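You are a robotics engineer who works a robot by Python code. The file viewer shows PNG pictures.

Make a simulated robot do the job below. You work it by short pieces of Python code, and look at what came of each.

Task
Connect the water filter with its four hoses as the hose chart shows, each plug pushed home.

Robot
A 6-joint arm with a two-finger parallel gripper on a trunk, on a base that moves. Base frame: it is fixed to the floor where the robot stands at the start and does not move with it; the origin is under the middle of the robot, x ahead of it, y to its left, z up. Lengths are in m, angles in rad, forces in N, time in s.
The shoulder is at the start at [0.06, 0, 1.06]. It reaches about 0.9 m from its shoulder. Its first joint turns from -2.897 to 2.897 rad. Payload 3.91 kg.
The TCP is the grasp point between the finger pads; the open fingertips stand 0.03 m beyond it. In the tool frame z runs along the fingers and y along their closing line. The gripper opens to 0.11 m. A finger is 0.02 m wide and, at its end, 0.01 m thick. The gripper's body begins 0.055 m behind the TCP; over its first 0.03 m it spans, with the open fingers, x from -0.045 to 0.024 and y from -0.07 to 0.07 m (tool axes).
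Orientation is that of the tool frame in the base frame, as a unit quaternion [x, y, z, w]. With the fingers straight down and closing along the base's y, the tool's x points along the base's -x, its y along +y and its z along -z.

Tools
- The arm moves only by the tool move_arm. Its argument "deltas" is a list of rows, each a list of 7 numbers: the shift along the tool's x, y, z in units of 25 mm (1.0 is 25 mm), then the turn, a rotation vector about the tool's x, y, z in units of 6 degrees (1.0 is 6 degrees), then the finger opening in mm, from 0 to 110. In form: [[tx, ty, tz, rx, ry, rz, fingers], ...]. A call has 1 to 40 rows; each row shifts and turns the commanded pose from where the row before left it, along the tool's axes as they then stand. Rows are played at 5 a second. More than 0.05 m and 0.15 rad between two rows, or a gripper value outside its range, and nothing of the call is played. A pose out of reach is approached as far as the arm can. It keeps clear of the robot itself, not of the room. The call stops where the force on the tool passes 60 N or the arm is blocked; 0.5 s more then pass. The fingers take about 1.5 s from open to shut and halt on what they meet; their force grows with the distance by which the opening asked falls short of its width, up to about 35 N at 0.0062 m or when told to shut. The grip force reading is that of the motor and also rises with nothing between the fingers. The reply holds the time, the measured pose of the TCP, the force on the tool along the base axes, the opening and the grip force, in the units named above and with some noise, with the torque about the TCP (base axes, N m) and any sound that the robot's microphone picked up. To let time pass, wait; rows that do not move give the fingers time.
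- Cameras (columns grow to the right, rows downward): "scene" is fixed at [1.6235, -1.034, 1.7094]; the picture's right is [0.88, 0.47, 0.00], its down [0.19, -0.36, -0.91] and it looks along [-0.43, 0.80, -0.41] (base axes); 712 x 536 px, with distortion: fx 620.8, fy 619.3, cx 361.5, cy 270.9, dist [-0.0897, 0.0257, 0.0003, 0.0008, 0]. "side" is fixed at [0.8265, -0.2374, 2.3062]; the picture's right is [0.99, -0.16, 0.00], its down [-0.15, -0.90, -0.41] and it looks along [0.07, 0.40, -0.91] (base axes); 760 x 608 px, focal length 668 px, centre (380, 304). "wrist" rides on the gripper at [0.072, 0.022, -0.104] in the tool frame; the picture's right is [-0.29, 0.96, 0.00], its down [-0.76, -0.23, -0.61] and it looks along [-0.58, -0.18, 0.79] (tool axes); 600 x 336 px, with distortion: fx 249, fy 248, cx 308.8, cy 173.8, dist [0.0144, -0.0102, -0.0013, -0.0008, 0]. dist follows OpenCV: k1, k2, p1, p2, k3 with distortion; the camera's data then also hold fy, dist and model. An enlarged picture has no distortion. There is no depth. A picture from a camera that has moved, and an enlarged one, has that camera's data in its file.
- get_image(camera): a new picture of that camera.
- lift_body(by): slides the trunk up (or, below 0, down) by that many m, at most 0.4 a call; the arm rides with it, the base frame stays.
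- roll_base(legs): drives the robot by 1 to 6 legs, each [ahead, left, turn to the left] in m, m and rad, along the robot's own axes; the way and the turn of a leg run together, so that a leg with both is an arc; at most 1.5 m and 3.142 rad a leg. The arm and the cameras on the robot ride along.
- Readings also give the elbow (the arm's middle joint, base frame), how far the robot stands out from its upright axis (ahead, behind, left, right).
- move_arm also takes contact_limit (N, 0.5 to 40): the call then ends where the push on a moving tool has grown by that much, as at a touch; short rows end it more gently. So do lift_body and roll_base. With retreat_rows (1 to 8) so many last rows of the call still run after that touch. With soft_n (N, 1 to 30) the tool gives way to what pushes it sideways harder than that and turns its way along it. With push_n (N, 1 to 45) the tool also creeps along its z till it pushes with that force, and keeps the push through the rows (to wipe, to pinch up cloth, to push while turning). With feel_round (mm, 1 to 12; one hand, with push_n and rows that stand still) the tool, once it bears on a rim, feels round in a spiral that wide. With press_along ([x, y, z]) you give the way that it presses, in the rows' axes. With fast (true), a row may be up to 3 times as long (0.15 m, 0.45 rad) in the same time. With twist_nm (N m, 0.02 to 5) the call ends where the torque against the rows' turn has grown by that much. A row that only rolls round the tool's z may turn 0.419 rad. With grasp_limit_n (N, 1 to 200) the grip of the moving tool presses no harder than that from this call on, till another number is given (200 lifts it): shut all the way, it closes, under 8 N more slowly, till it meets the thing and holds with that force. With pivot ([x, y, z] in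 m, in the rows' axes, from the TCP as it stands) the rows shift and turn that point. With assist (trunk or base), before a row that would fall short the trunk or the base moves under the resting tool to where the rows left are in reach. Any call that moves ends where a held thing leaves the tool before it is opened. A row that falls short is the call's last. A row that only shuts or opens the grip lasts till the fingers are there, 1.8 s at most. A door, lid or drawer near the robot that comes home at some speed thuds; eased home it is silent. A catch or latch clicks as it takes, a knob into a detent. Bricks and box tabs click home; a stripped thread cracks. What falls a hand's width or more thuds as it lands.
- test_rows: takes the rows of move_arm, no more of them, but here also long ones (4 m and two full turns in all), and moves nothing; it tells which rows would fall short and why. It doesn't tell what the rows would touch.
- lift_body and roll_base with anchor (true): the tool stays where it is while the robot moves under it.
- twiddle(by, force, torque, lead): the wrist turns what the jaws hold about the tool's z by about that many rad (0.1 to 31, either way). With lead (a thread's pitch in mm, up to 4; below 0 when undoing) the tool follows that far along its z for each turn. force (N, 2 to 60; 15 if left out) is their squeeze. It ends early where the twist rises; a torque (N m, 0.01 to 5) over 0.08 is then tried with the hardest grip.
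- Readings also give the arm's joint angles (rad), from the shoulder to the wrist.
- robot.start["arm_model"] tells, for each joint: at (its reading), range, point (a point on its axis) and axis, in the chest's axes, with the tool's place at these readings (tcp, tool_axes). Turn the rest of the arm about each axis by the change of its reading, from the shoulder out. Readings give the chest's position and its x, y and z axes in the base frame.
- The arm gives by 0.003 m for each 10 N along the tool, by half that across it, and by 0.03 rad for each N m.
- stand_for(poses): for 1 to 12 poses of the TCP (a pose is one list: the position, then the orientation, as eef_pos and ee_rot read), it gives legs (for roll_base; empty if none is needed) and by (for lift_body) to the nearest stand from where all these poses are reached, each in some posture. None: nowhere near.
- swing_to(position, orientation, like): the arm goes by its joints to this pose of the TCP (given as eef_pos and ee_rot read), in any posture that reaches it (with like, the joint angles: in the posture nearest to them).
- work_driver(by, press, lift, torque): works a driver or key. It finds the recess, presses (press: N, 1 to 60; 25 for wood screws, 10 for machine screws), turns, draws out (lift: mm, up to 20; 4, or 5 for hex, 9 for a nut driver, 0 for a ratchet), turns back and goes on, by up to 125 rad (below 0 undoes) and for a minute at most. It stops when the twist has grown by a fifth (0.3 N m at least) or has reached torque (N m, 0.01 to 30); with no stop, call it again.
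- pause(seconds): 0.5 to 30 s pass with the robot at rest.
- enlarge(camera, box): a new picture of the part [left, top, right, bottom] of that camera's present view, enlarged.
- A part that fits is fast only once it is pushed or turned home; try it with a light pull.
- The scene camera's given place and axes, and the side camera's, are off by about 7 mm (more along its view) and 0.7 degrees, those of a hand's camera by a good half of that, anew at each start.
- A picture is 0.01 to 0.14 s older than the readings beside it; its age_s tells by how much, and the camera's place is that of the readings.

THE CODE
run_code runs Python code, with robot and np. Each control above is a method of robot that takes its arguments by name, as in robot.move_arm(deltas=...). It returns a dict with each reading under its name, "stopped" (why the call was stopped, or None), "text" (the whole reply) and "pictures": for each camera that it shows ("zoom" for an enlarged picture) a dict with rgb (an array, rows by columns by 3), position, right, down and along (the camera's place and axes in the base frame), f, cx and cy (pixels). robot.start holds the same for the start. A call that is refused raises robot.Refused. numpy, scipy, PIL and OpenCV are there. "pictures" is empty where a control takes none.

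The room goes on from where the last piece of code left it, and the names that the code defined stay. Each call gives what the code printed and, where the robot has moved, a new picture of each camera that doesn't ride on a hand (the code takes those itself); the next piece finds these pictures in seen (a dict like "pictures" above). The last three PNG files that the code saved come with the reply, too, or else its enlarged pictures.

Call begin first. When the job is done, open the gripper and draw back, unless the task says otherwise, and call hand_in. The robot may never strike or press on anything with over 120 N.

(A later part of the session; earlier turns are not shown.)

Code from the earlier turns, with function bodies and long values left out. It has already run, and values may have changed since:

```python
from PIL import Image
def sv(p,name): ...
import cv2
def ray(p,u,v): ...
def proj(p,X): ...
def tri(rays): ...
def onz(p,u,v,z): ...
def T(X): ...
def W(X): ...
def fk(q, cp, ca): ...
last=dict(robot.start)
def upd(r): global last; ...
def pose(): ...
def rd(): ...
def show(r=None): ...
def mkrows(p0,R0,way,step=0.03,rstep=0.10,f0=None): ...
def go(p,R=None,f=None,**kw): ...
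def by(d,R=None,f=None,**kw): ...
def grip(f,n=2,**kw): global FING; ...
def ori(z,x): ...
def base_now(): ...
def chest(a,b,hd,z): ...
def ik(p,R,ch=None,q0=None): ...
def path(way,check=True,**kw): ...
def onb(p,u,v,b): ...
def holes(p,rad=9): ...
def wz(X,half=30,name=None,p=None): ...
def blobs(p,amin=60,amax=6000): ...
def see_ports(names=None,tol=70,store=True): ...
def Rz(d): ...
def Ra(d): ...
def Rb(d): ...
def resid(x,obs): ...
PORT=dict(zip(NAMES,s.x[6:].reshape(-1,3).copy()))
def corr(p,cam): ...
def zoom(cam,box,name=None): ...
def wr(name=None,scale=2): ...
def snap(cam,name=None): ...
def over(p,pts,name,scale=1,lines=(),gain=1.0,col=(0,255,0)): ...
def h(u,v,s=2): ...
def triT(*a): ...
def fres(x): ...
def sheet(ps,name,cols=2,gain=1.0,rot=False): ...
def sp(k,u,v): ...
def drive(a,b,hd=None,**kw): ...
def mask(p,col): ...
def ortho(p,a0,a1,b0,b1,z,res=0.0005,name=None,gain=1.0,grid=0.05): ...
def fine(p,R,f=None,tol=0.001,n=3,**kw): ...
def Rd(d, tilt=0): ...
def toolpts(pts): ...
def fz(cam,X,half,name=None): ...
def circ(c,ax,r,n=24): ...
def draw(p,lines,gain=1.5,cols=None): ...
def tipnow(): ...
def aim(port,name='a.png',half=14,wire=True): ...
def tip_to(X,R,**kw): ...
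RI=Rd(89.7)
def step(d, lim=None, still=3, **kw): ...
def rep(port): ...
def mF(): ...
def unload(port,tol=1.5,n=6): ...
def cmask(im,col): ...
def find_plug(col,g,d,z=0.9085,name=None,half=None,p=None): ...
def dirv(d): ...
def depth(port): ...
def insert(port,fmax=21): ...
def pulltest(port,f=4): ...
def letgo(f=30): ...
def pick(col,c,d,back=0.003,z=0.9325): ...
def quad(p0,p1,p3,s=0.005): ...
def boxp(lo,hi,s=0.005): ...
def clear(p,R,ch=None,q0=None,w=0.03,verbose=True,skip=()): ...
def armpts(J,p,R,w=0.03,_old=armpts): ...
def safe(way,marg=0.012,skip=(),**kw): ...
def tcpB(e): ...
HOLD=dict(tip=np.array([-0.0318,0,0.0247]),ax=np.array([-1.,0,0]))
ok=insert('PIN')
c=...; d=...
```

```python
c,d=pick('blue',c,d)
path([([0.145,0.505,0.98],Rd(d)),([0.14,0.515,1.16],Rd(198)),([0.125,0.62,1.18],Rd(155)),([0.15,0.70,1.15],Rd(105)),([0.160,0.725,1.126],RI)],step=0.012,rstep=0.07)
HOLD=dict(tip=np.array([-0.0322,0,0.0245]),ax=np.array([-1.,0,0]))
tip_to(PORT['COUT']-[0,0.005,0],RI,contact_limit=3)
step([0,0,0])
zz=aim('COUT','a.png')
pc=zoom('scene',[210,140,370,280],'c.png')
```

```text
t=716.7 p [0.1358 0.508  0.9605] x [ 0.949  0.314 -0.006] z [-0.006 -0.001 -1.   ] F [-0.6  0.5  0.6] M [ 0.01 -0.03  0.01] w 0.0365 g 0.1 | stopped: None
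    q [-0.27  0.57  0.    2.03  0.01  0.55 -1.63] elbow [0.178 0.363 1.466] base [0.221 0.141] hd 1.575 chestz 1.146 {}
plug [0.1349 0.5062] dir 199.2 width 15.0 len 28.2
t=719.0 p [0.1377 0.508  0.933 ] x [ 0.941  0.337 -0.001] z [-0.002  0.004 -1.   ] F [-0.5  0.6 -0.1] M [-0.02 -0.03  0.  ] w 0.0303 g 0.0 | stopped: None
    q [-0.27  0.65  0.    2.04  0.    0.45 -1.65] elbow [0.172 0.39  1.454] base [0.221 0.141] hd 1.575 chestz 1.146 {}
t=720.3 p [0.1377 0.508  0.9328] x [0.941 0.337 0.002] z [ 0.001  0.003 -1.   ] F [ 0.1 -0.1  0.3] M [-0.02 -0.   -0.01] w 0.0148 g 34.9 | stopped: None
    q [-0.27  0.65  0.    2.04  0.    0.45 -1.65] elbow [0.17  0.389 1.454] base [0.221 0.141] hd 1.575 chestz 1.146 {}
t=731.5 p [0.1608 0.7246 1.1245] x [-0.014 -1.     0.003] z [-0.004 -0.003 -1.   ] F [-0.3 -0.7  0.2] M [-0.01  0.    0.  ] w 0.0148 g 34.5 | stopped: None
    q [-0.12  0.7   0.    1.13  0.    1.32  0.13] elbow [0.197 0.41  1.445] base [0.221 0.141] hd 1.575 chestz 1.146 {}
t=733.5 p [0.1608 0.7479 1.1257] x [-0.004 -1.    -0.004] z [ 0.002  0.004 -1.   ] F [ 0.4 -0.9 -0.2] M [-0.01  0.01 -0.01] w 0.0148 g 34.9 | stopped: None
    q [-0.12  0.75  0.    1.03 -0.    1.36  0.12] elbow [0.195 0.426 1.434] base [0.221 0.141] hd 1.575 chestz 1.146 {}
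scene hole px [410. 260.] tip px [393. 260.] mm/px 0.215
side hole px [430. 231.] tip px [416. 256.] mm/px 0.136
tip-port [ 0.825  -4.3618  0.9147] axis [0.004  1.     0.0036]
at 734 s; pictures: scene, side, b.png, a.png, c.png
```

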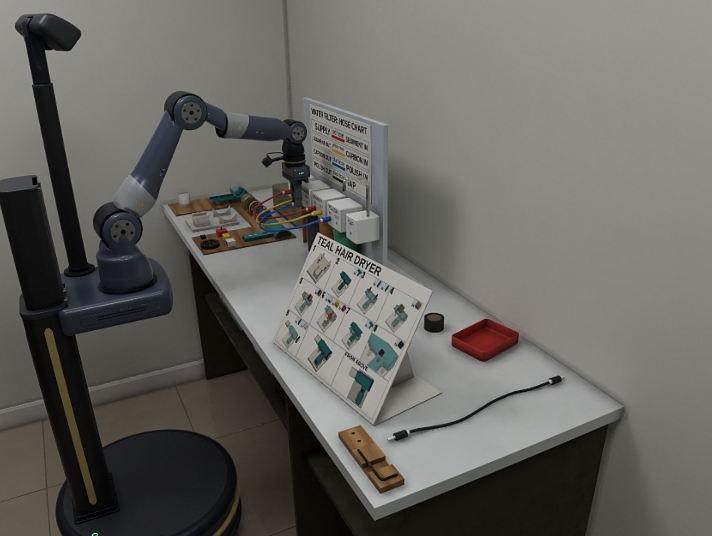

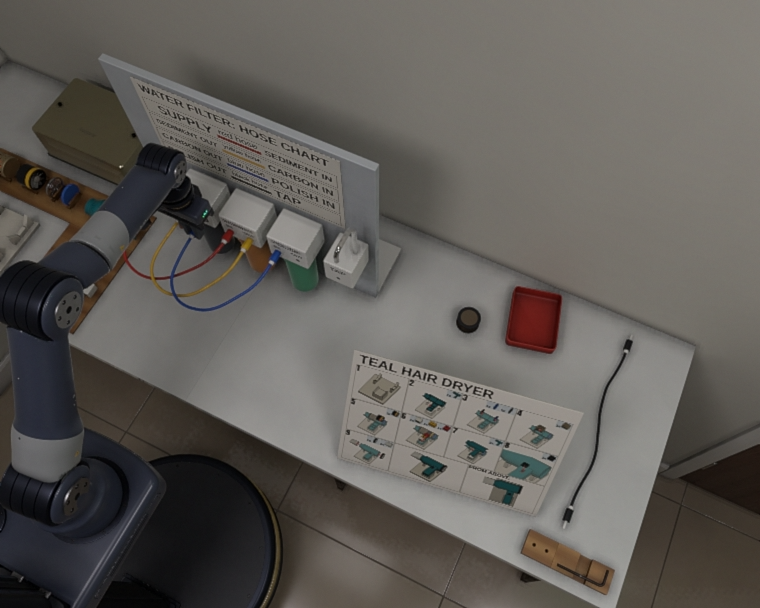

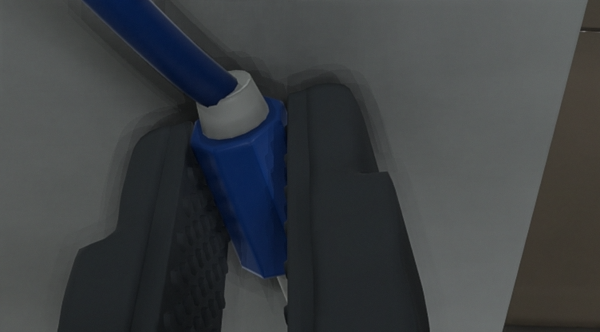

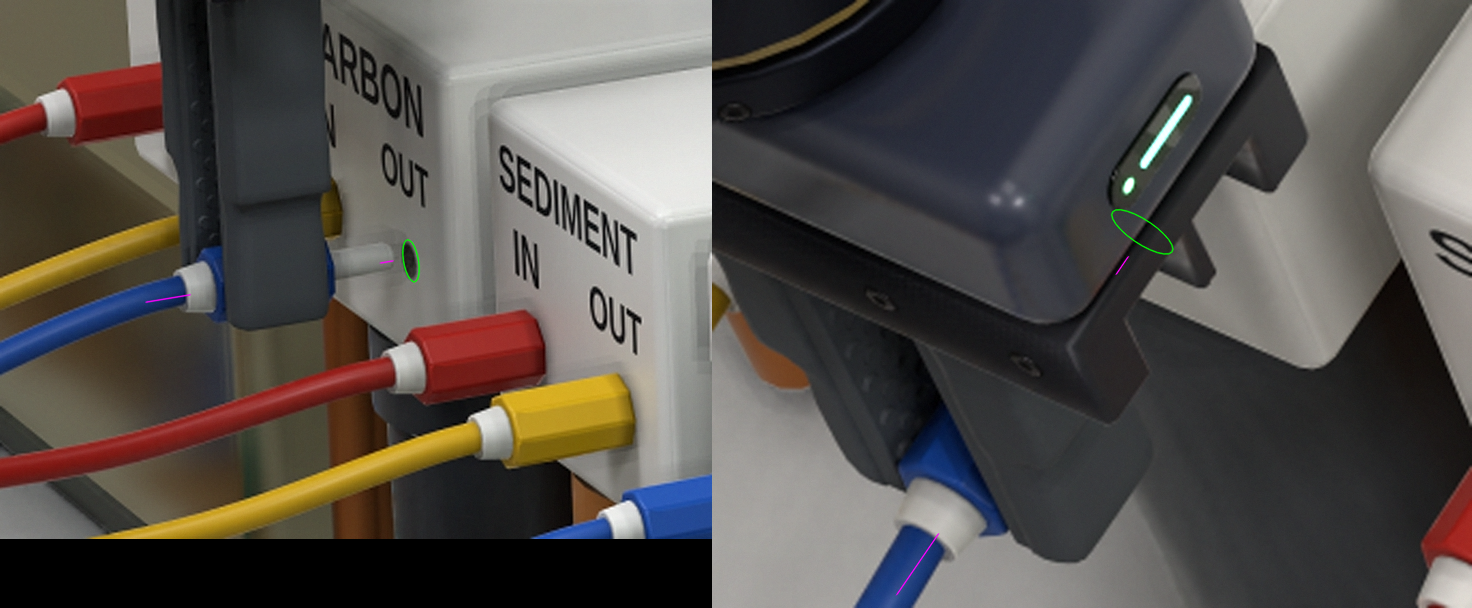

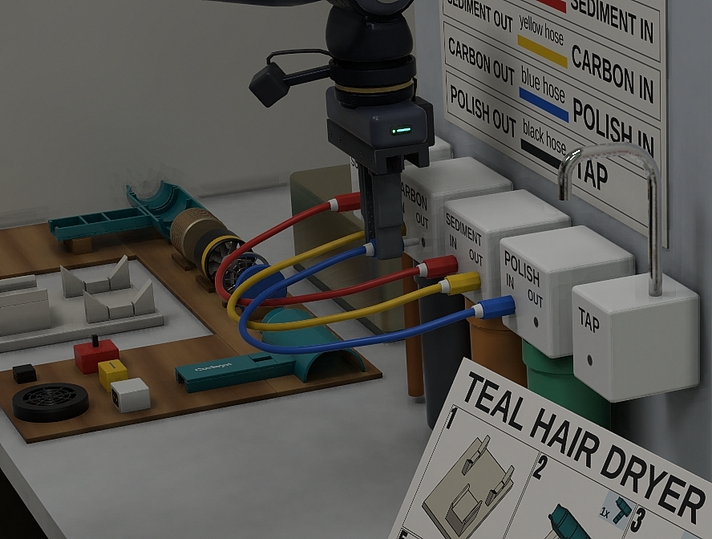

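```python
def insert(port,fmax=21):
    heard=[]
    for i in range(34):
        F=mF(); dp=depth(port)
        if F[1]<-5.5 and dp<0.003: print('BLOCKED at rim'); return False
        if F[1]<-fmax: break
        lat=np.array([F[0]*0.00010,0,F[2]*0.00015]) if dp>0 else np.zeros(3)
        lat=np.clip(lat,-0.0006,0.0006)
        r=step(lat+[0,0.002 if F[1]>-12 else 0.0014,0]); rep(port)
        if 'heard' in r['text']: heard.append(r.get('heard'))
        if r['stopped']: break
    print('heard',heard,'depth %.1f'%(depth(port)*1000)); return True
HOLD['tip']=np.array([-0.0322,0,0.0236])
step([-0.0005,0,-0.0019]); rep('COUT')
zz=aim('COUT','b.png')
ok=insert('COUT')
if ok and depth('COUT')>0.0135:
    pulltest('COUT',2.5); letgo(28)
    go([0.18,0.66,1.25],RI,quiet=True)
    go([0.22,0.50,1.30],RI,quiet=True)
    zz=aim('COUT','a.png',wire=False)
```

```text
tip-port mm [-1.1 -2.9  0. ] F [ 0.6 -0.7  0.1] M [0.01 0.02 0.01] w 0.0148  ['mean force: [0.04, 0.22, -0.44]']
scene hole px [410. 260.] tip px [396. 261.] mm/px 0.215
side hole px [430. 231.] tip px [411. 245.] mm/px 0.136
tip-port [-1.072  -2.8859  0.0147] axis [0.004  1.     0.0036]
tip-port mm [-0.5 -1.  -0.3] F [-0.8 -0.8  0.6] M [ 0.03  0.01 -0.02] w 0.0148  ['mean force: [-0.32, 0.33, -0.64]']
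tip-port mm [-1.4  0.  -1.1] F [-0.4  0.1 -0.5] M [ 0.01 -0.01  0.03] w 0.0148  ['mean force: [-0.2, -0.01, -0.09]']
tip-port mm [-1.1  3.1 -0.2] F [ 0.8 -0.2 -0.7] M [ 0.03 -0.02  0.03] w 0.0148  ['mean force: [-0.05, -1.25, 0.34]']
tip-port mm [-0.1  5.4 -0.7] F [ 1.1 -2.3 -0.6] M [-0.05 -0.03 -0.01] w 0.0148  ['mean force: [-0.83, -3.08, -0.78]']
tip-port mm [0.1 6.1 1.2] F [ 1.3 -5.   1.6] M [-0.04 -0.01 -0.04] w 0.0148  ['mean force: [-1.89, -4.63, 1.35]']
tip-port mm [-0.6  8.3  0.8] F [ 0.8 -3.4 -0.5] M [-0.08 -0.04 -0.03] w 0.0148  ['mean force: [-0.8, -3.46, -0.21]']
tip-port mm [-0.2  9.9 -0.4] F [ 0.8 -5.5 -0.7] M [-0.14 -0.03  0.02] w 0.0148  ['mean force: [-2.68, -4.21, -0.77]']
tip-port mm [-0.4  9.  -0.2] F [ 1.  -9.4 -0.2] M [-0.21  0.01 -0.04] w 0.0148  ['mean force: [-4.4, -7.3, 0.42]']
tip-port mm [-0.4  9.6 -0.1] F [ 2.6 -9.8  0.1] M [-0.23 -0.09 -0.08] w 0.0148  ['mean force: [-4.22, -9.64, 0.13]']
tip-port mm [-0.9 10.4  1.3] F [  0.2 -11.6   0.4] M [-0.27  0.02 -0.02] w 0.0148  ['mean force: [-6.46, -10.04, 0.56]']
tip-port mm [-1.4 14.5 -0.5] F [ 1.7 -9.8  1. ] M [-0.18 -0.04  0.  ] w 0.0148  ['mean force: [-4.45, -9.07, 1.07]', 'heard: snap']
tip-port mm [-1.4 15.  -0.5] F [  0.3 -14.6   1.6] M [-0.26 -0.01  0.06] w 0.0148  ['mean force: [-8.81, -12.0, 1.43]']
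tip-port mm [ 0.1 15.1 -0.6] F [ -0.9 -18.    1.7] M [-0.29 -0.01  0.02] w 0.0148  ['mean force: [-10.44, -15.2, 1.31]']
tip-port mm [ 0.1 15.  -0.6] F [  0.1 -20.1  -0.3] M [-0.32  0.01  0.02] w 0.0148  ['mean force: [-11.61, -16.7, -0.3]']
tip-port mm [ 0.1 15.1 -0.6] F [  0.7 -24.1  -0.4] M [-0.37 -0.03  0.  ] w 0.0148  ['mean force: [-13.18, -19.92, -0.07]']
heard ['snap'] depth 15.1
tip-port mm [ 0.  15.  -0.4] F [-0.1  4.3 -0.8] M [ 0.06 -0.02  0.02] w 0.0148  ['mean force: [2.7, 4.1, -1.18]']
pull: moved 0.1 mm at 4.9 N
tip-port mm [ 0.  15.  -0.5] F [-2.8 -0.2  3. ] M [0.05 0.06 0.05] w 0.0148  ['mean force: [-1.83, 0.95, 1.78]']
t=758.7 p [0.16   0.7696 1.124 ] x [-0.002 -1.    -0.006] z [ 0.001  0.006 -1.   ] F [-0.  -0.5  0. ] M [-0.01 -0.03  0.  ] w 0.0285 g 0.0 | stopped: None
    q [-0.11  0.82  0.    0.93 -0.    1.39  0.11] elbow [0.194 0.445 1.416] base [0.221 0.141] hd 1.575 chestz 1.146 {}
t=761.0 p [0.1614 0.762  1.1848] x [-0.002 -1.    -0.006] z [ 0.001  0.006 -1.   ] F [-0.5  0.4  0.3] M [ 0.   -0.06  0.01] w 0.0285 g 0.1 | stopped: None
    q [-0.11  0.76  0.    0.84 -0.    1.53  0.11] elbow [0.197 0.427 1.432] base [0.221 0.141] hd 1.575 chestz 1.146 {}
scene hole px [410. 260.] tip px [-763. -336.] mm/px 0.215
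side hole px [430. 231.] tip px [-749. 1435.] mm/px 0.136
tip-port [  60.0449 -254.4147  174.6724] axis [ 0.004   1.     -0.0009]
at 765 s; pictures: scene, side, b.png, a.png
```

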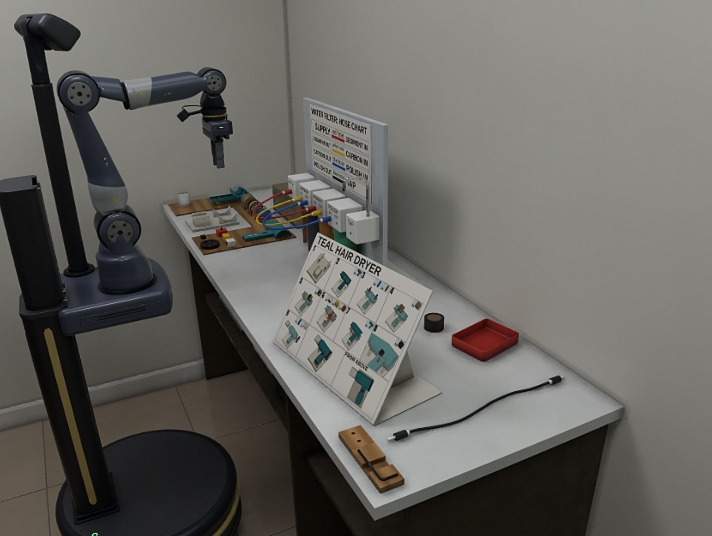

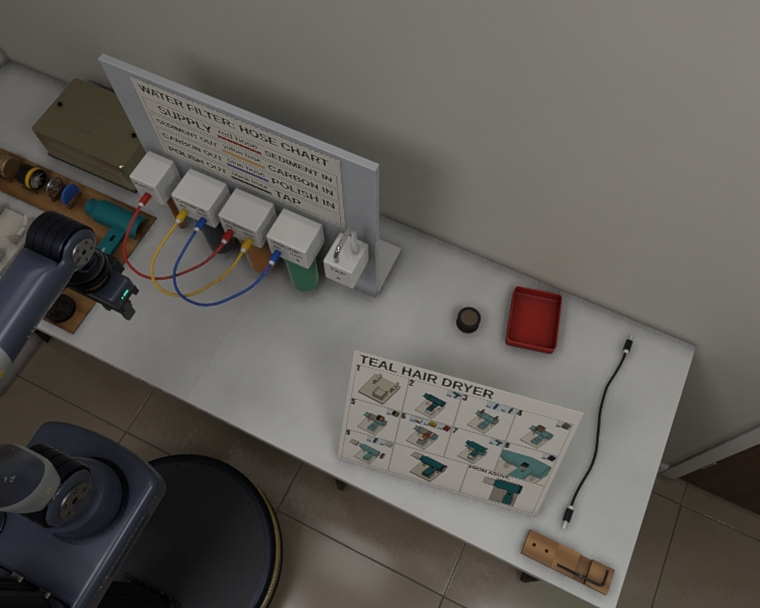

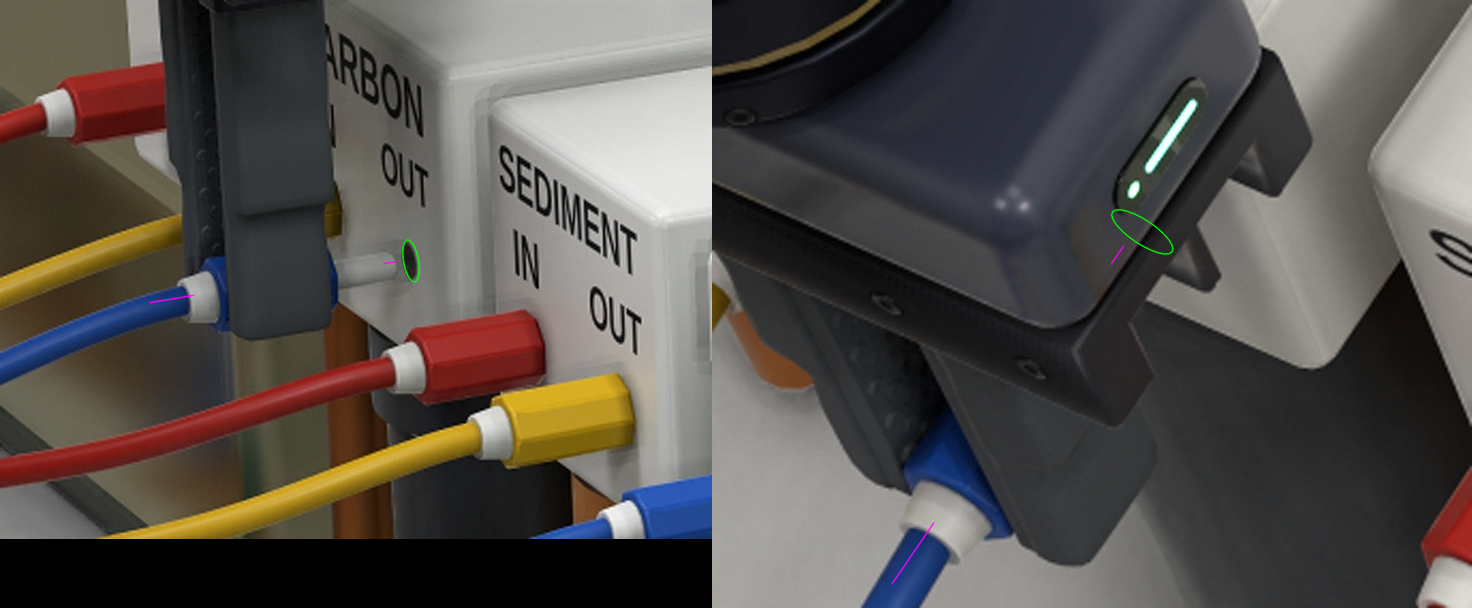

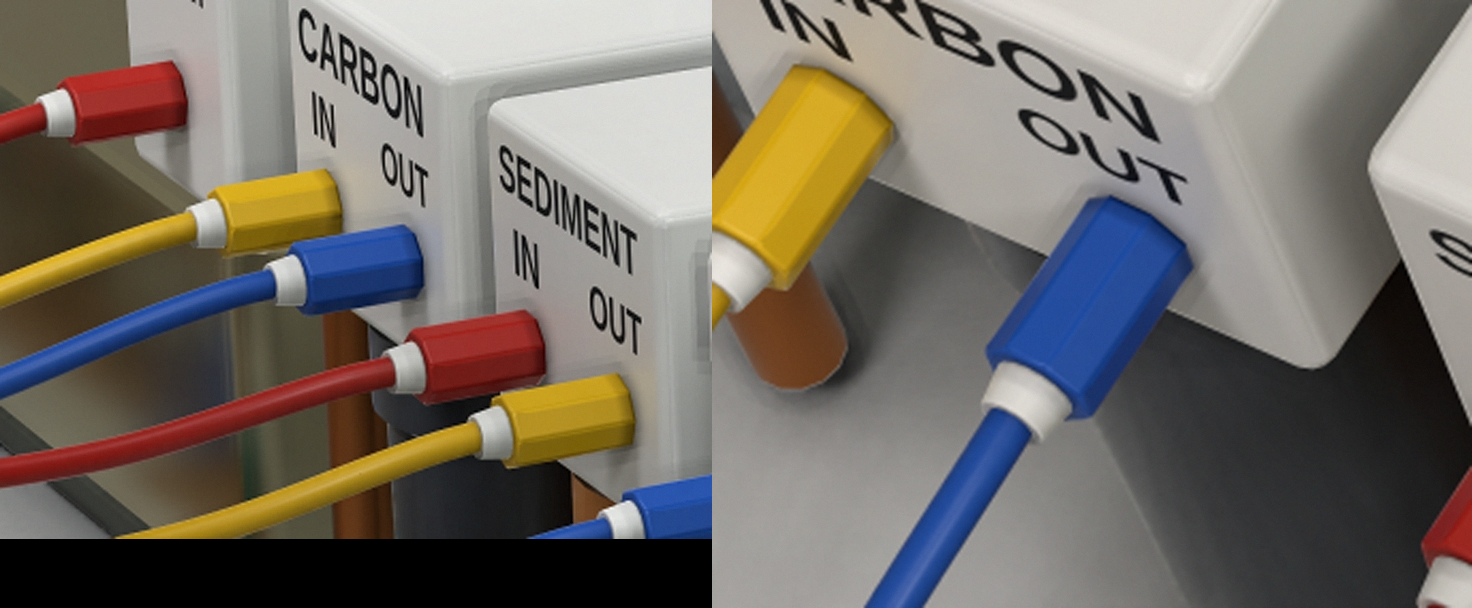

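```python
TL=35
CT=np.array([0.001,0,0.028]); AXT=np.array([-np.cos(np.radians(TL)),0,np.sin(np.radians(TL))])
RTAP=Rd(89.7,TL)
print('TAP'); 
for base in [(0.40,0.14),(0.40,0.06)]:
    clear(PORT['TAP']-[0,0.013,0]-RTAP@CT,RTAP,chest(*base,np.pi/2,1.146),[0.1,0.6,0,1.5,0,0.5,0],w=0.028)
print('POUT'); clear(PORT['POUT']+[0,-0.016,0.0245],RI,chest(0.36,0.14,np.pi/2,1.146),[0.1,0.6,0,1.5,0,1.2,0],w=0.028)
print('pick')
for base in [(1.28,0.15),(1.33,0.2),(0.92,0.17)]:
    ch=chest(*base,np.pi/2,1.146); q=[0.4,0.7,0,1.5,0,1.4,2.6] if base[0]<1 else [-0.4,0.7,0,1.5,0,1.4,-2.6]
    for p,R in [(np.array([1.085,0.59,0.908])-Rd(-90,TL)@CT,Rd(-90,TL)),([1.10,0.60,1.1],Rd(-90,25)),([1.13,0.58,1.25],Rd(-90,10)),([1.15,0.56,1.39],Rd(-90,0))]:
        q,_,_=clear(p,R,ch,q)
```

```text
TAP
[0.476 0.754 1.124] q [ 0.17  0.54  0.    1.52  0.2   0.49 -0.31] err 0.0000 {'boxes': (0.003, 'finger'), 'spout': (0.012, 'body')}
[0.476 0.754 1.124] q [ 0.14  0.72  0.    1.21  0.14  0.61 -0.23] err 0.0000 {'boxes': (0.003, 'finger'), 'spout': (0.012, 'body')}
POUT
[0.383 0.767 1.125] q [ 0.04  0.81  0.    0.94 -0.    1.39 -0.03] err 0.0000 {'boxes': (0.005, 'finger'), 'panel': (0.039, 'wrist'), 'spout': (0.048, 'body')}
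pick
[1.085 0.605 0.932] q [-0.36  1.1   0.    1.17  0.21  1.46 -2.86] err 0.0000 {'table': (0.0006, 'finger'), 'sign2': (0.014, 'body')}
[1.1 0.6 1.1] q [-0.36  0.7   0.    1.27  0.15  1.58 -2.81] err 0.0000 {'sign2': (0.059, 'body')}
[1.13 0.58 1.25] q [-0.36  0.36  0.    1.26  0.06  1.69 -2.78] err 0.0000 {}
[1.15 0.56 1.39] q [-0.36  0.21  0.    1.01 -0.    1.92 -2.78] err 0.0000 {}
[1.085 0.605 0.932] q [-0.49  1.05  0.    1.28  0.28  1.37 -2.79] err 0.0000 {'table': (0.0006, 'finger'), 'sign2': (0.014, 'body')}
[1.1 0.6 1.1] q [-0.5   0.64  0.    1.37  0.2   1.52 -2.7 ] err 0.0000 {'sign2': (0.059, 'body')}
[1.13 0.58 1.25] q [-0.51  0.29  0.    1.35  0.09  1.66 -2.63] err 0.0000 {}
[1.15 0.56 1.39] q [-0.54  0.15  0.    1.08 -0.    1.91 -2.6 ] err 0.0000 {}
[1.085 0.605 0.932] q [ 0.32  1.04  0.    1.3  -0.19  1.39  2.91] err 0.0000 {'table': (0.0006, 'finger'), 'sign2': (0.014, 'body')}
[1.1 0.6 1.1] q [ 0.37  0.65  0.    1.35 -0.16  1.55  2.8 ] err 0.0000 {'sign2': (0.059, 'body')}
[1.13 0.58 1.25] q [ 0.5   0.37  0.    1.24 -0.08  1.68  2.64] err 0.0000 {}
[1.15 0.56 1.39] q [ 0.61  0.3   0.    0.91 -0.    1.94  2.54] err 0.0000 {}
at 765 s; pictures: none, as the robot has not moved
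```

```python
drive(0.8,0.05); drive(1.32,0.05,np.pi/2)
path([([1.20,0.42,1.28],Rd(170),50),([1.13,0.44,1.22],Rd(262))])
drive(1.32,0.15)
safe([([1.10,0.59,1.12],Rd(268)),([1.092,0.595,1.02],Rd(268))])
c,d=find_plug('black',[1.085,0.59],270,z=0.9078,name='a.png')
wr('b.png');
```

```text
t=768.2 p [0.7843 0.4023 1.2997] x [-0.004 -1.     0.001] z [-0.003 -0.001 -1.   ] F [ 0.2 -0.1  0.5] M [-0.   -0.01 -0.01] w 0.0285 g 0.0 | stopped: None
    q [-0.   -0.02  0.    1.52  0.    1.65  0.01] elbow [0.784 0.068 1.508] base [0.786 0.042] hd 1.568 chestz 1.144 {}
t=771.4 p [1.3216 0.4145 1.299 ] x [ 0.009 -1.     0.004] z [-0.002 -0.004 -1.   ] F [-0.  -0.3  0. ] M [-0.02 -0.01 -0.01] w 0.0285 g 0.0 | stopped: None
    q [-0.   -0.02  0.    1.52  0.    1.65  0.01] elbow [1.327 0.075 1.51 ] base [1.33 0.06] hd 1.586 chestz 1.146 {}
t=778.1 p [1.1282 0.4399 1.2202] x [ 0.139  0.99  -0.001] z [ 0.002 -0.001 -1.   ] F [-0.  -0.1  0.2] M [-0.03 -0.02  0.02] w 0.0495 g 0.1 | stopped: None
    q [-0.54  0.22  0.    1.5   0.    1.42 -2.45] elbow [1.296 0.163 1.506] base [1.33 0.06] hd 1.586 chestz 1.146 {}
t=779.5 p [1.1209 0.5307 1.2204] x [ 0.141  0.99  -0.001] z [ 0.002 -0.001 -1.   ] F [ 0.4 -0.4 -0.4] M [-0.01 -0.01  0.01] w 0.0495 g 0.0 | stopped: None
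    q [-0.54  0.22  0.    1.5   0.    1.42 -2.45] elbow [1.293 0.25  1.508] base [1.319 0.147] hd 1.584 chestz 1.145 {}
clear {'sign2': (0.042, 'finger')}
t=782.0 p [1.0903 0.5951 1.0221] x [0.033 0.999 0.004] z [ 0.005  0.004 -1.   ] F [ 0.2 -0.6 -0.2] M [ 0.03 -0.02  0.03] w 0.0495 g 0.0 | stopped: None
    q [-0.52  0.66  0.    1.56 -0.    0.93 -2.57] elbow [1.221 0.378 1.451] base [1.319 0.147] hd 1.584 chestz 1.145 {}
plug [1.0863 0.5901] dir 269.2 width 14.6 len 27.4
at 782 s; pictures: scene, side, a.png, b.png
```

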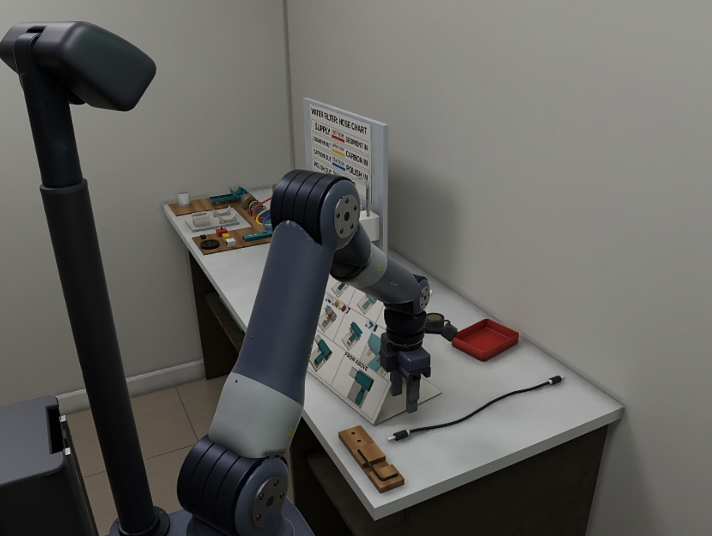

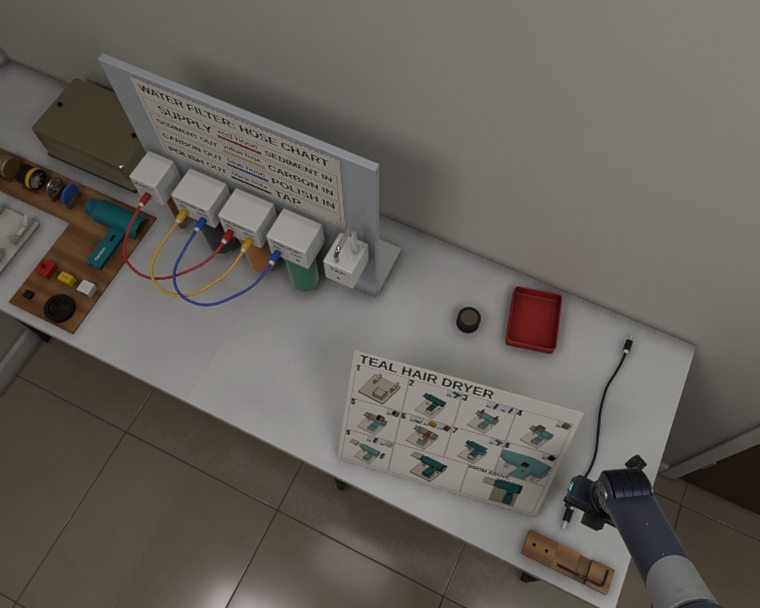

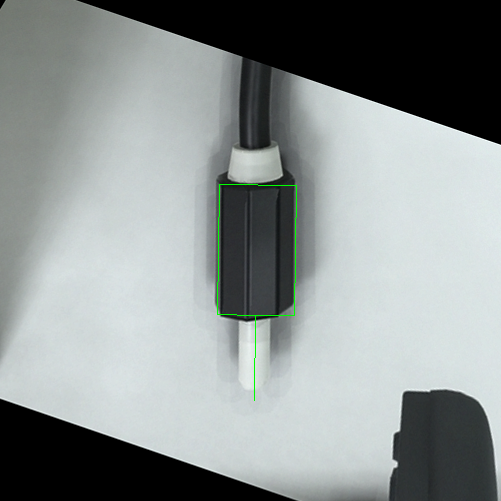

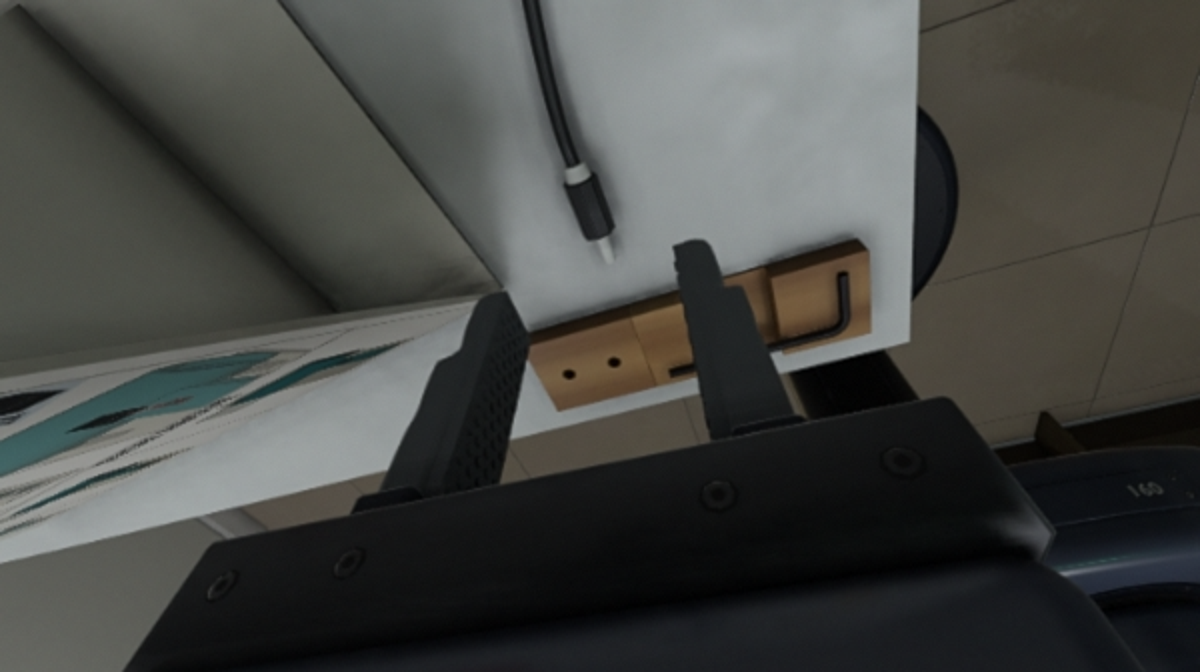

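```python
print('sign2 corner',T(onz(wr(),*h(503,289),0.902)))
RK=Rd(269.2,TL); CK=np.array([1.086,0.5902,0.9078]); pK=CK-RK@CT
safe([(pK+[0.004,0.01,0.06],RK,26),(pK+[0,0,0.02],RK,26)],marg=0.006,step=0.012)
fine(pK+[0,0,0.005],RK,26,contact_limit=3)
z=wz(CK,35); Image.fromarray(cv2.resize(draw(z,[circ(CK+dirv(269.2)*0.013,dirv(269.2),0.0078),circ(CK-dirv(269.2)*0.013,dirv(269.2),0.0078)],2.2),None,fx=2,fy=2)).save('a.png')
go(pK+[0,0,-0.002],RK,contact_limit=2.5,step=0.001,still=2)
print('C in tool',pose()[1].T@(CK-pose()[0]))
fz('scene',CK+[0,0.01,0.01],22,'b.png');
```

```text
sign2 corner [1.028  0.5637 0.902 ]
clear {'sign2': (0.016, 'body'), 'table': (0.0204, 'finger')}
t=784.6 p [1.0871 0.6034 0.9481] x [ 0.012  0.816 -0.577] z [-0.015 -0.577 -0.817] F [ 0.1 -0.  -0.6] M [-0.04  0.01 -0.04] w 0.0254 g 0.1 | stopped: None
    q [-0.4   1.09  0.    1.11  0.25  1.51 -2.8 ] elbow [1.19  0.486 1.34 ] base [1.319 0.147] hd 1.584 chestz 1.146 {}
t=786.0 p [1.0866 0.6056 0.9354] x [ 0.017  0.822 -0.57 ] z [-0.006 -0.569 -0.822] F [0.3 0.1 0.7] M [0.   0.   0.02] w 0.0254 g 0.0 | stopped: None
    q [-0.41  1.11  0.    1.1   0.24  1.48 -2.79] elbow [1.19  0.493 1.335] base [1.319 0.147] hd 1.584 chestz 1.146 {}
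t=788.2 p [1.0849 0.6061 0.9297] x [ 0.016  0.817 -0.576] z [-0.01  -0.576 -0.818] F [-0.3 -0.6  0. ] M [-0.02 -0.01  0.03] w 0.0254 g 0.0 | stopped: stopped in row 8: the force on the tool changed by as much as was asked; the commanded pose now lies on the row's line, as far along as the tool got
    q [-0.41  1.13  0.    1.09  0.25  1.49 -2.8 ] elbow [1.19  0.497 1.326] base [1.319 0.147] hd 1.584 chestz 1.146 {}
C in tool [-0.0004  0.0014  0.0271]
at 788 s; pictures: scene, side, a.png, b.png
```

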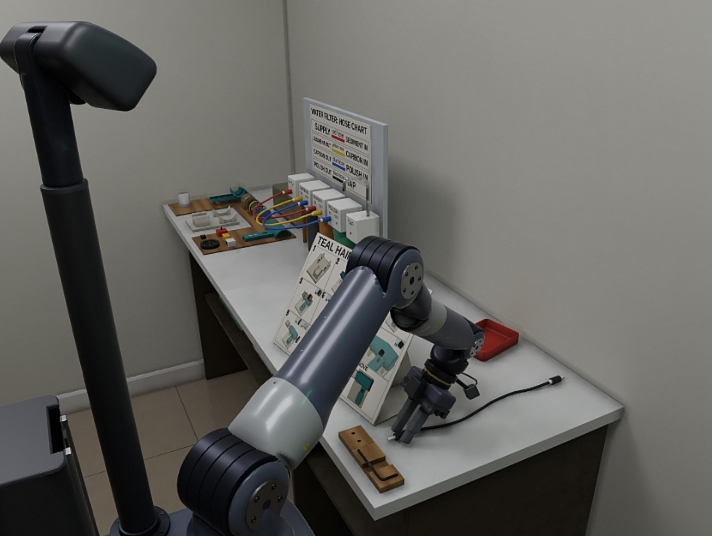

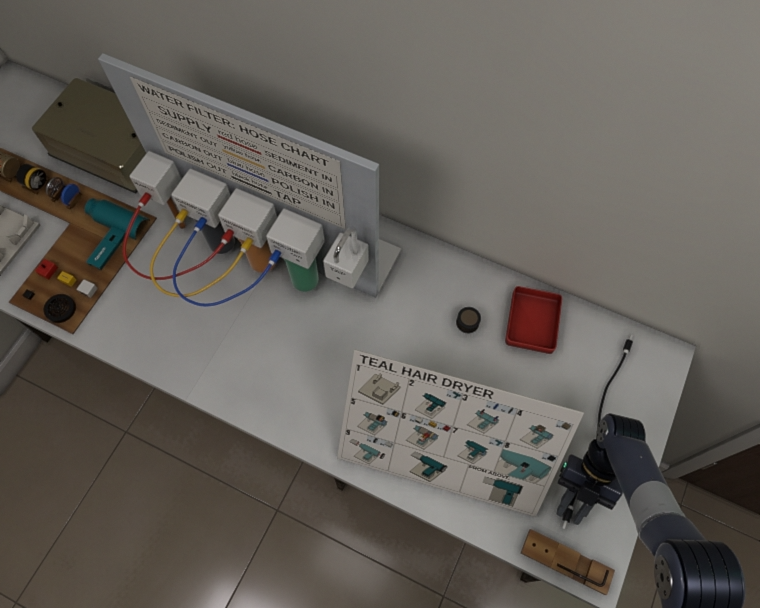

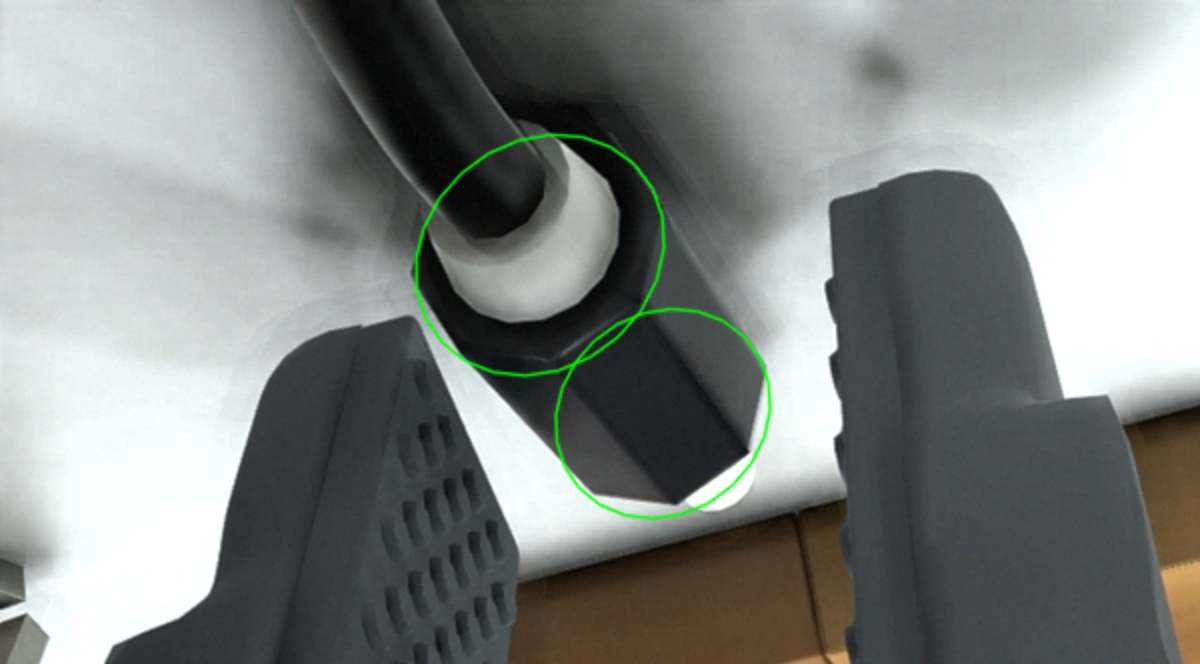

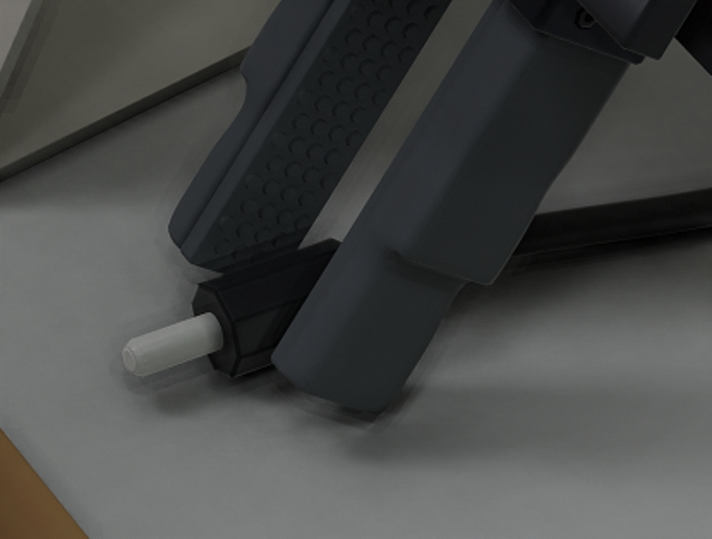

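```python
step([0.0005,0,0.0004],still=0)
grip(0,4)
CKt=pose()[1].T@(CK-pose()[0]); print(CKt)
zk0=zoom('wrist',[230,105,390,195],'a.png')
safe([(pose()[0]+[0.004,0.005,0.04],RK),([1.11,0.61,1.1],Rd(270,25)),([1.14,0.585,1.25],Rd(270,10)),([1.15,0.555,1.39],Rd(270,0))],step=0.012,marg=0.006)
upd(robot.pause(seconds=1.5))
zk1=zoom('wrist',[230,105,390,195],'b.png')
```

```text
t=789.9 p [1.0844 0.6052 0.9303] x [ 0.016  0.816 -0.577] z [-0.011 -0.577 -0.817] F [-0.1 -0.3  0.7] M [0.   0.   0.01] w 0.0142 g 34.8 | stopped: None
    q [-0.41  1.13  0.    1.09  0.25  1.49 -2.79] elbow [1.187 0.496 1.327] base [1.319 0.147] hd 1.584 chestz 1.146 {}
[0.0008 0.0019 0.027 ]
clear {'sign2': (0.02, 'body'), 'table': (0.0394, 'finger')}
t=798.5 p [1.149  0.5552 1.3904] x [ 0.     1.    -0.005] z [ 0.002 -0.005 -1.   ] F [-0.5  1.2  0.3] M [-0.04  0.02  0.  ] w 0.0142 g 35.4 | stopped: None
    q [-0.44  0.25  0.    0.96  0.    1.94 -2.69] elbow [1.293 0.263 1.505] base [1.319 0.147] hd 1.584 chestz 1.145 {}
at 800 s; pictures: scene, side, a.png, b.png
```

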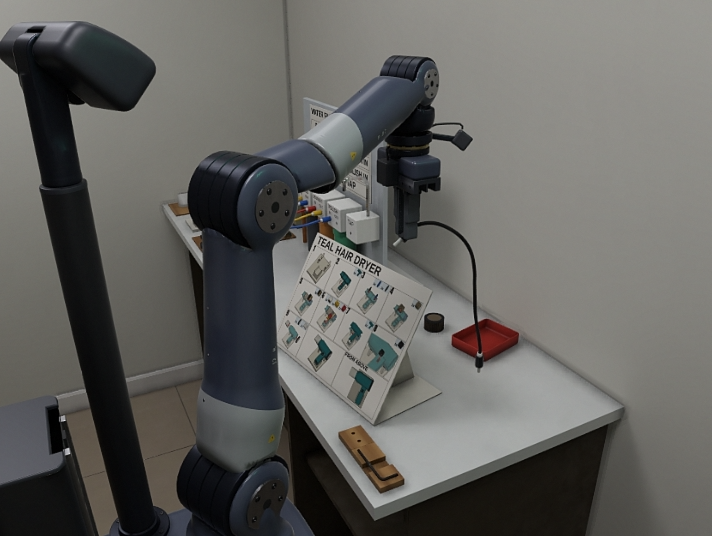

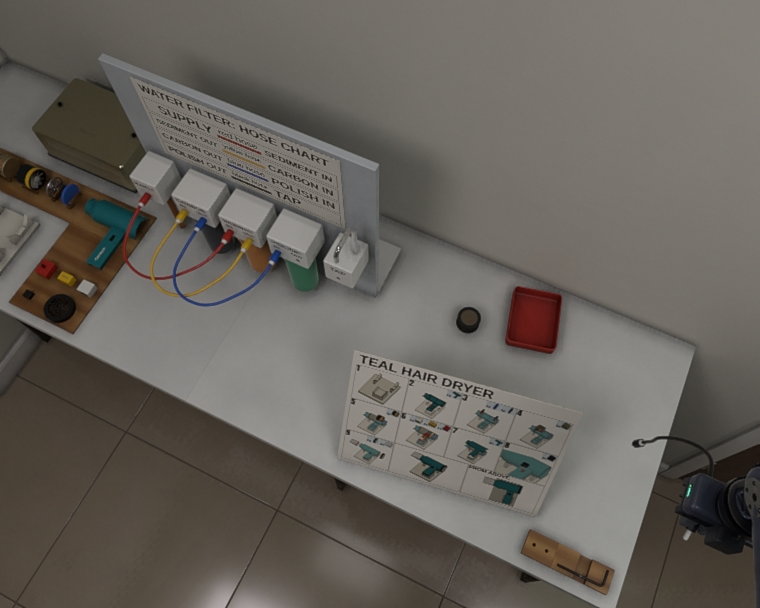

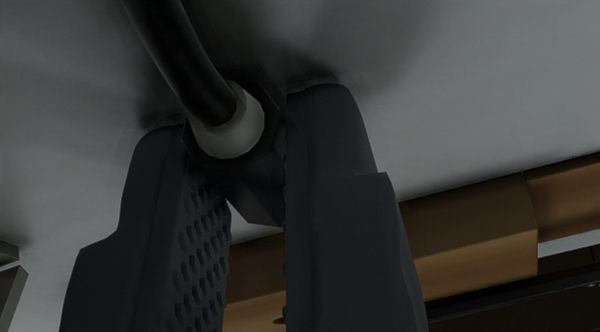

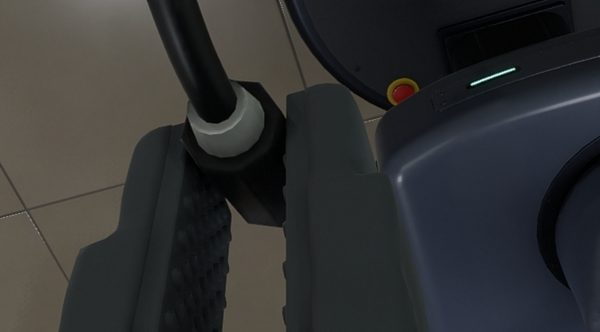

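```python
drive(1.32,-0.10)
path([([1.25,0.33,1.39],Rd(180,10)),([1.32,0.38,1.385],Rd(90,25)),([1.36,0.36,1.38],Rd(30,TL))],step=0.012,rstep=0.07)
drive(0.33,-0.10)
drive(0.33,0.10,np.pi/2)
safe([([0.30,0.53,1.345],Rd(0,TL))],step=0.008,rstep=0.05)
drive(0.36,0.12,anchor=True)
path([([0.235,0.52,1.33],Rd(0,TL))],step=0.008)
upd(robot.pause(seconds=2))
zoom('scene',[130,90,400,330],'a.png');
```

```text
t=804.3 p [1.1536 0.3023 1.3905] x [ 0.007  1.    -0.002] z [-0.001 -0.002 -1.   ] F [-1.1  0.9 -0.3] M [-0.02 -0.02 -0.03] w 0.0142 g 35.7 | stopped: None
    q [-0.44  0.25  0.    0.96  0.    1.94 -2.69] elbow [1.294 0.007 1.506] base [ 1.321 -0.106] hd 1.582 chestz 1.144 {}
t=818.0 p [1.3598 0.3598 1.3799] x [-0.706 -0.416 -0.573] z [ 0.497  0.286 -0.82 ] F [-0.2 -0.3 -0.4] M [0.02 0.   0.02] w 0.0142 g 35.0 | stopped: None
    q [-0.17  0.13  0.    1.24 -0.57  1.54  1.16] elbow [ 1.317 -0.028  1.509] base [ 1.321 -0.106] hd 1.582 chestz 1.144 {}
t=823.0 p [0.4008 0.3781 1.3798] x [-0.717 -0.393 -0.575] z [ 0.508  0.271 -0.818] F [ 0.4  1.  -0.8] M [-0.01 -0.01  0.  ] w 0.0142 g 34.8 | stopped: None
    q [-0.17  0.13  0.    1.23 -0.57  1.55  1.17] elbow [ 0.353 -0.008  1.513] base [ 0.354 -0.09 ] hd 1.555 chestz 1.145 {}
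t=824.9 p [0.3718 0.57   1.3798] x [-0.712 -0.403 -0.575] z [ 0.503  0.279 -0.818] F [ 0.1 -0.  -0.2] M [ 0.01 -0.03  0.01] w 0.0142 g 34.8 | stopped: None
    q [-0.17  0.13  0.    1.23 -0.57  1.55  1.17] elbow [0.325 0.183 1.508] base [0.329 0.102] hd 1.572 chestz 1.145 {}
clear {}
t=827.9 p [0.2977 0.5315 1.3443] x [-0.817 -0.006 -0.576] z [ 0.576 -0.    -0.817] F [-0.2 -0.6 -0.9] M [-0.01 -0.06 -0.02] w 0.0142 g 35.0 | stopped: None
    q [-0.38  0.24  0.    1.22 -0.6   1.88  1.82] elbow [0.307 0.216 1.506] base [0.329 0.102] hd 1.572 chestz 1.145 {}
t=829.4 p [0.2983 0.5309 1.3451] x [-0.817 -0.006 -0.576] z [ 0.576 -0.    -0.817] F [-0.4 -0.1 -0.2] M [-0.   -0.05  0.01] w 0.0142 g 34.7 | stopped: None
    q [-0.47  0.23  0.    1.23 -0.58  1.93  1.9 ] elbow [0.334 0.23  1.51 ] base [0.358 0.12 ] hd 1.570 chestz 1.145 {}
t=831.7 p [0.2348 0.5198 1.3327] x [-0.821  0.004 -0.571] z [ 0.571 -0.003 -0.821] F [-0.6 -0.  -0.2] M [ 0.03 -0.    0.03] w 0.0142 g 34.6 | stopped: None
    q [-0.61  0.3   0.    1.19 -0.53  1.98  2.06] elbow [0.316 0.242 1.502] base [0.358 0.12 ] hd 1.570 chestz 1.145 {}
at 834 s; pictures: scene, side, a.png
```

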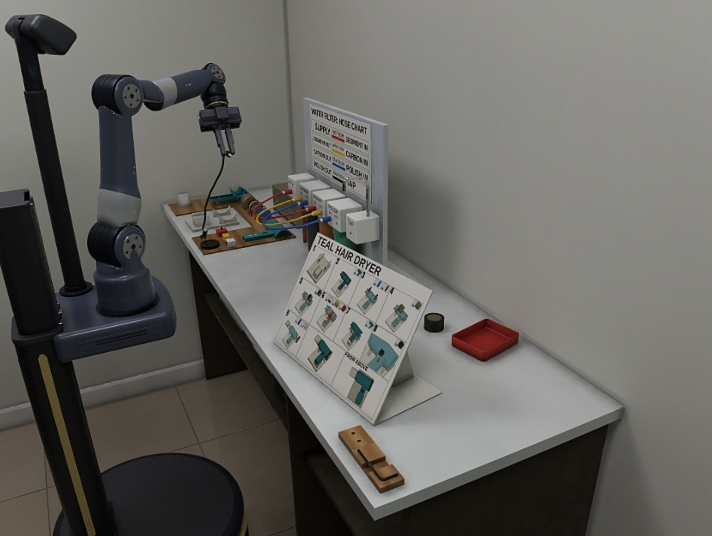

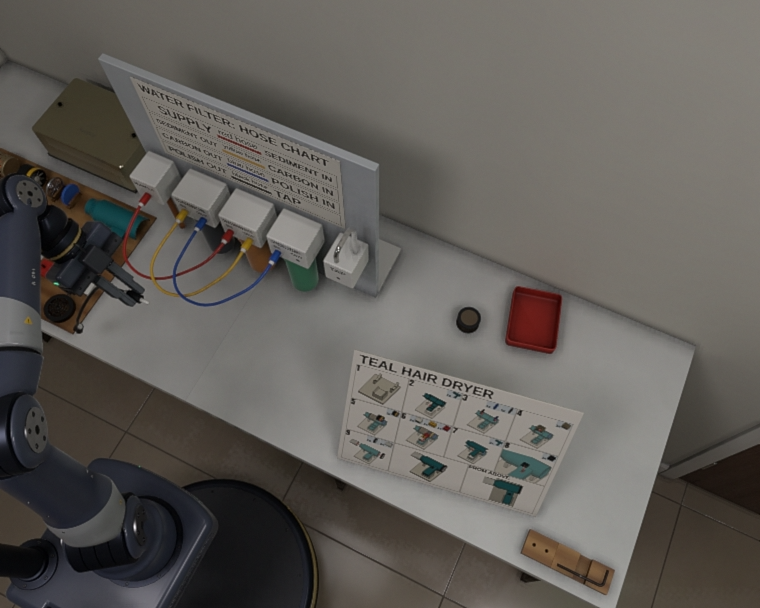

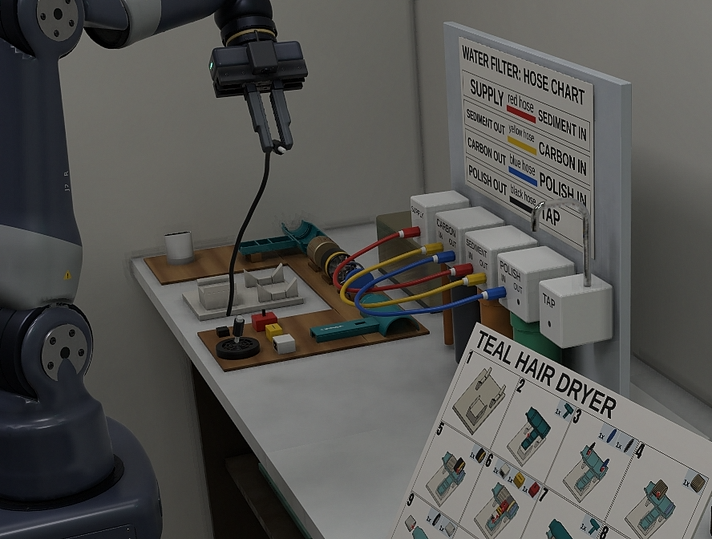

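```python
ims=[]
for i in range(6):
    upd(robot.pause(seconds=0.7)); ims.append(zoom('scene',[160,140,300,290]))
sheet(ims,'a.png',cols=3,gain=1.3); print(last['text'][-300:])
zoom('side',[30,250,190,378],'b.png');
```

```text
6]
elbow: [0.3957, 0.0185, 1.5025]
trunk travel left (down, up): [-0.585, 0.005]
robot x, y, heading: [0.3615, -0.108, 0.957]
stands out: [0.455, 0.296, 0.305, 0.296]
chest position: [0.3619, -0.1068, 1.1449]
chest axes: [[0.5747, 0.8184, -0.0004], [-0.8184, 0.5747, -0.0009], [-0.0005, 0.0008, 1.0]]
at 842 s; pictures: scene, side, b.png
```

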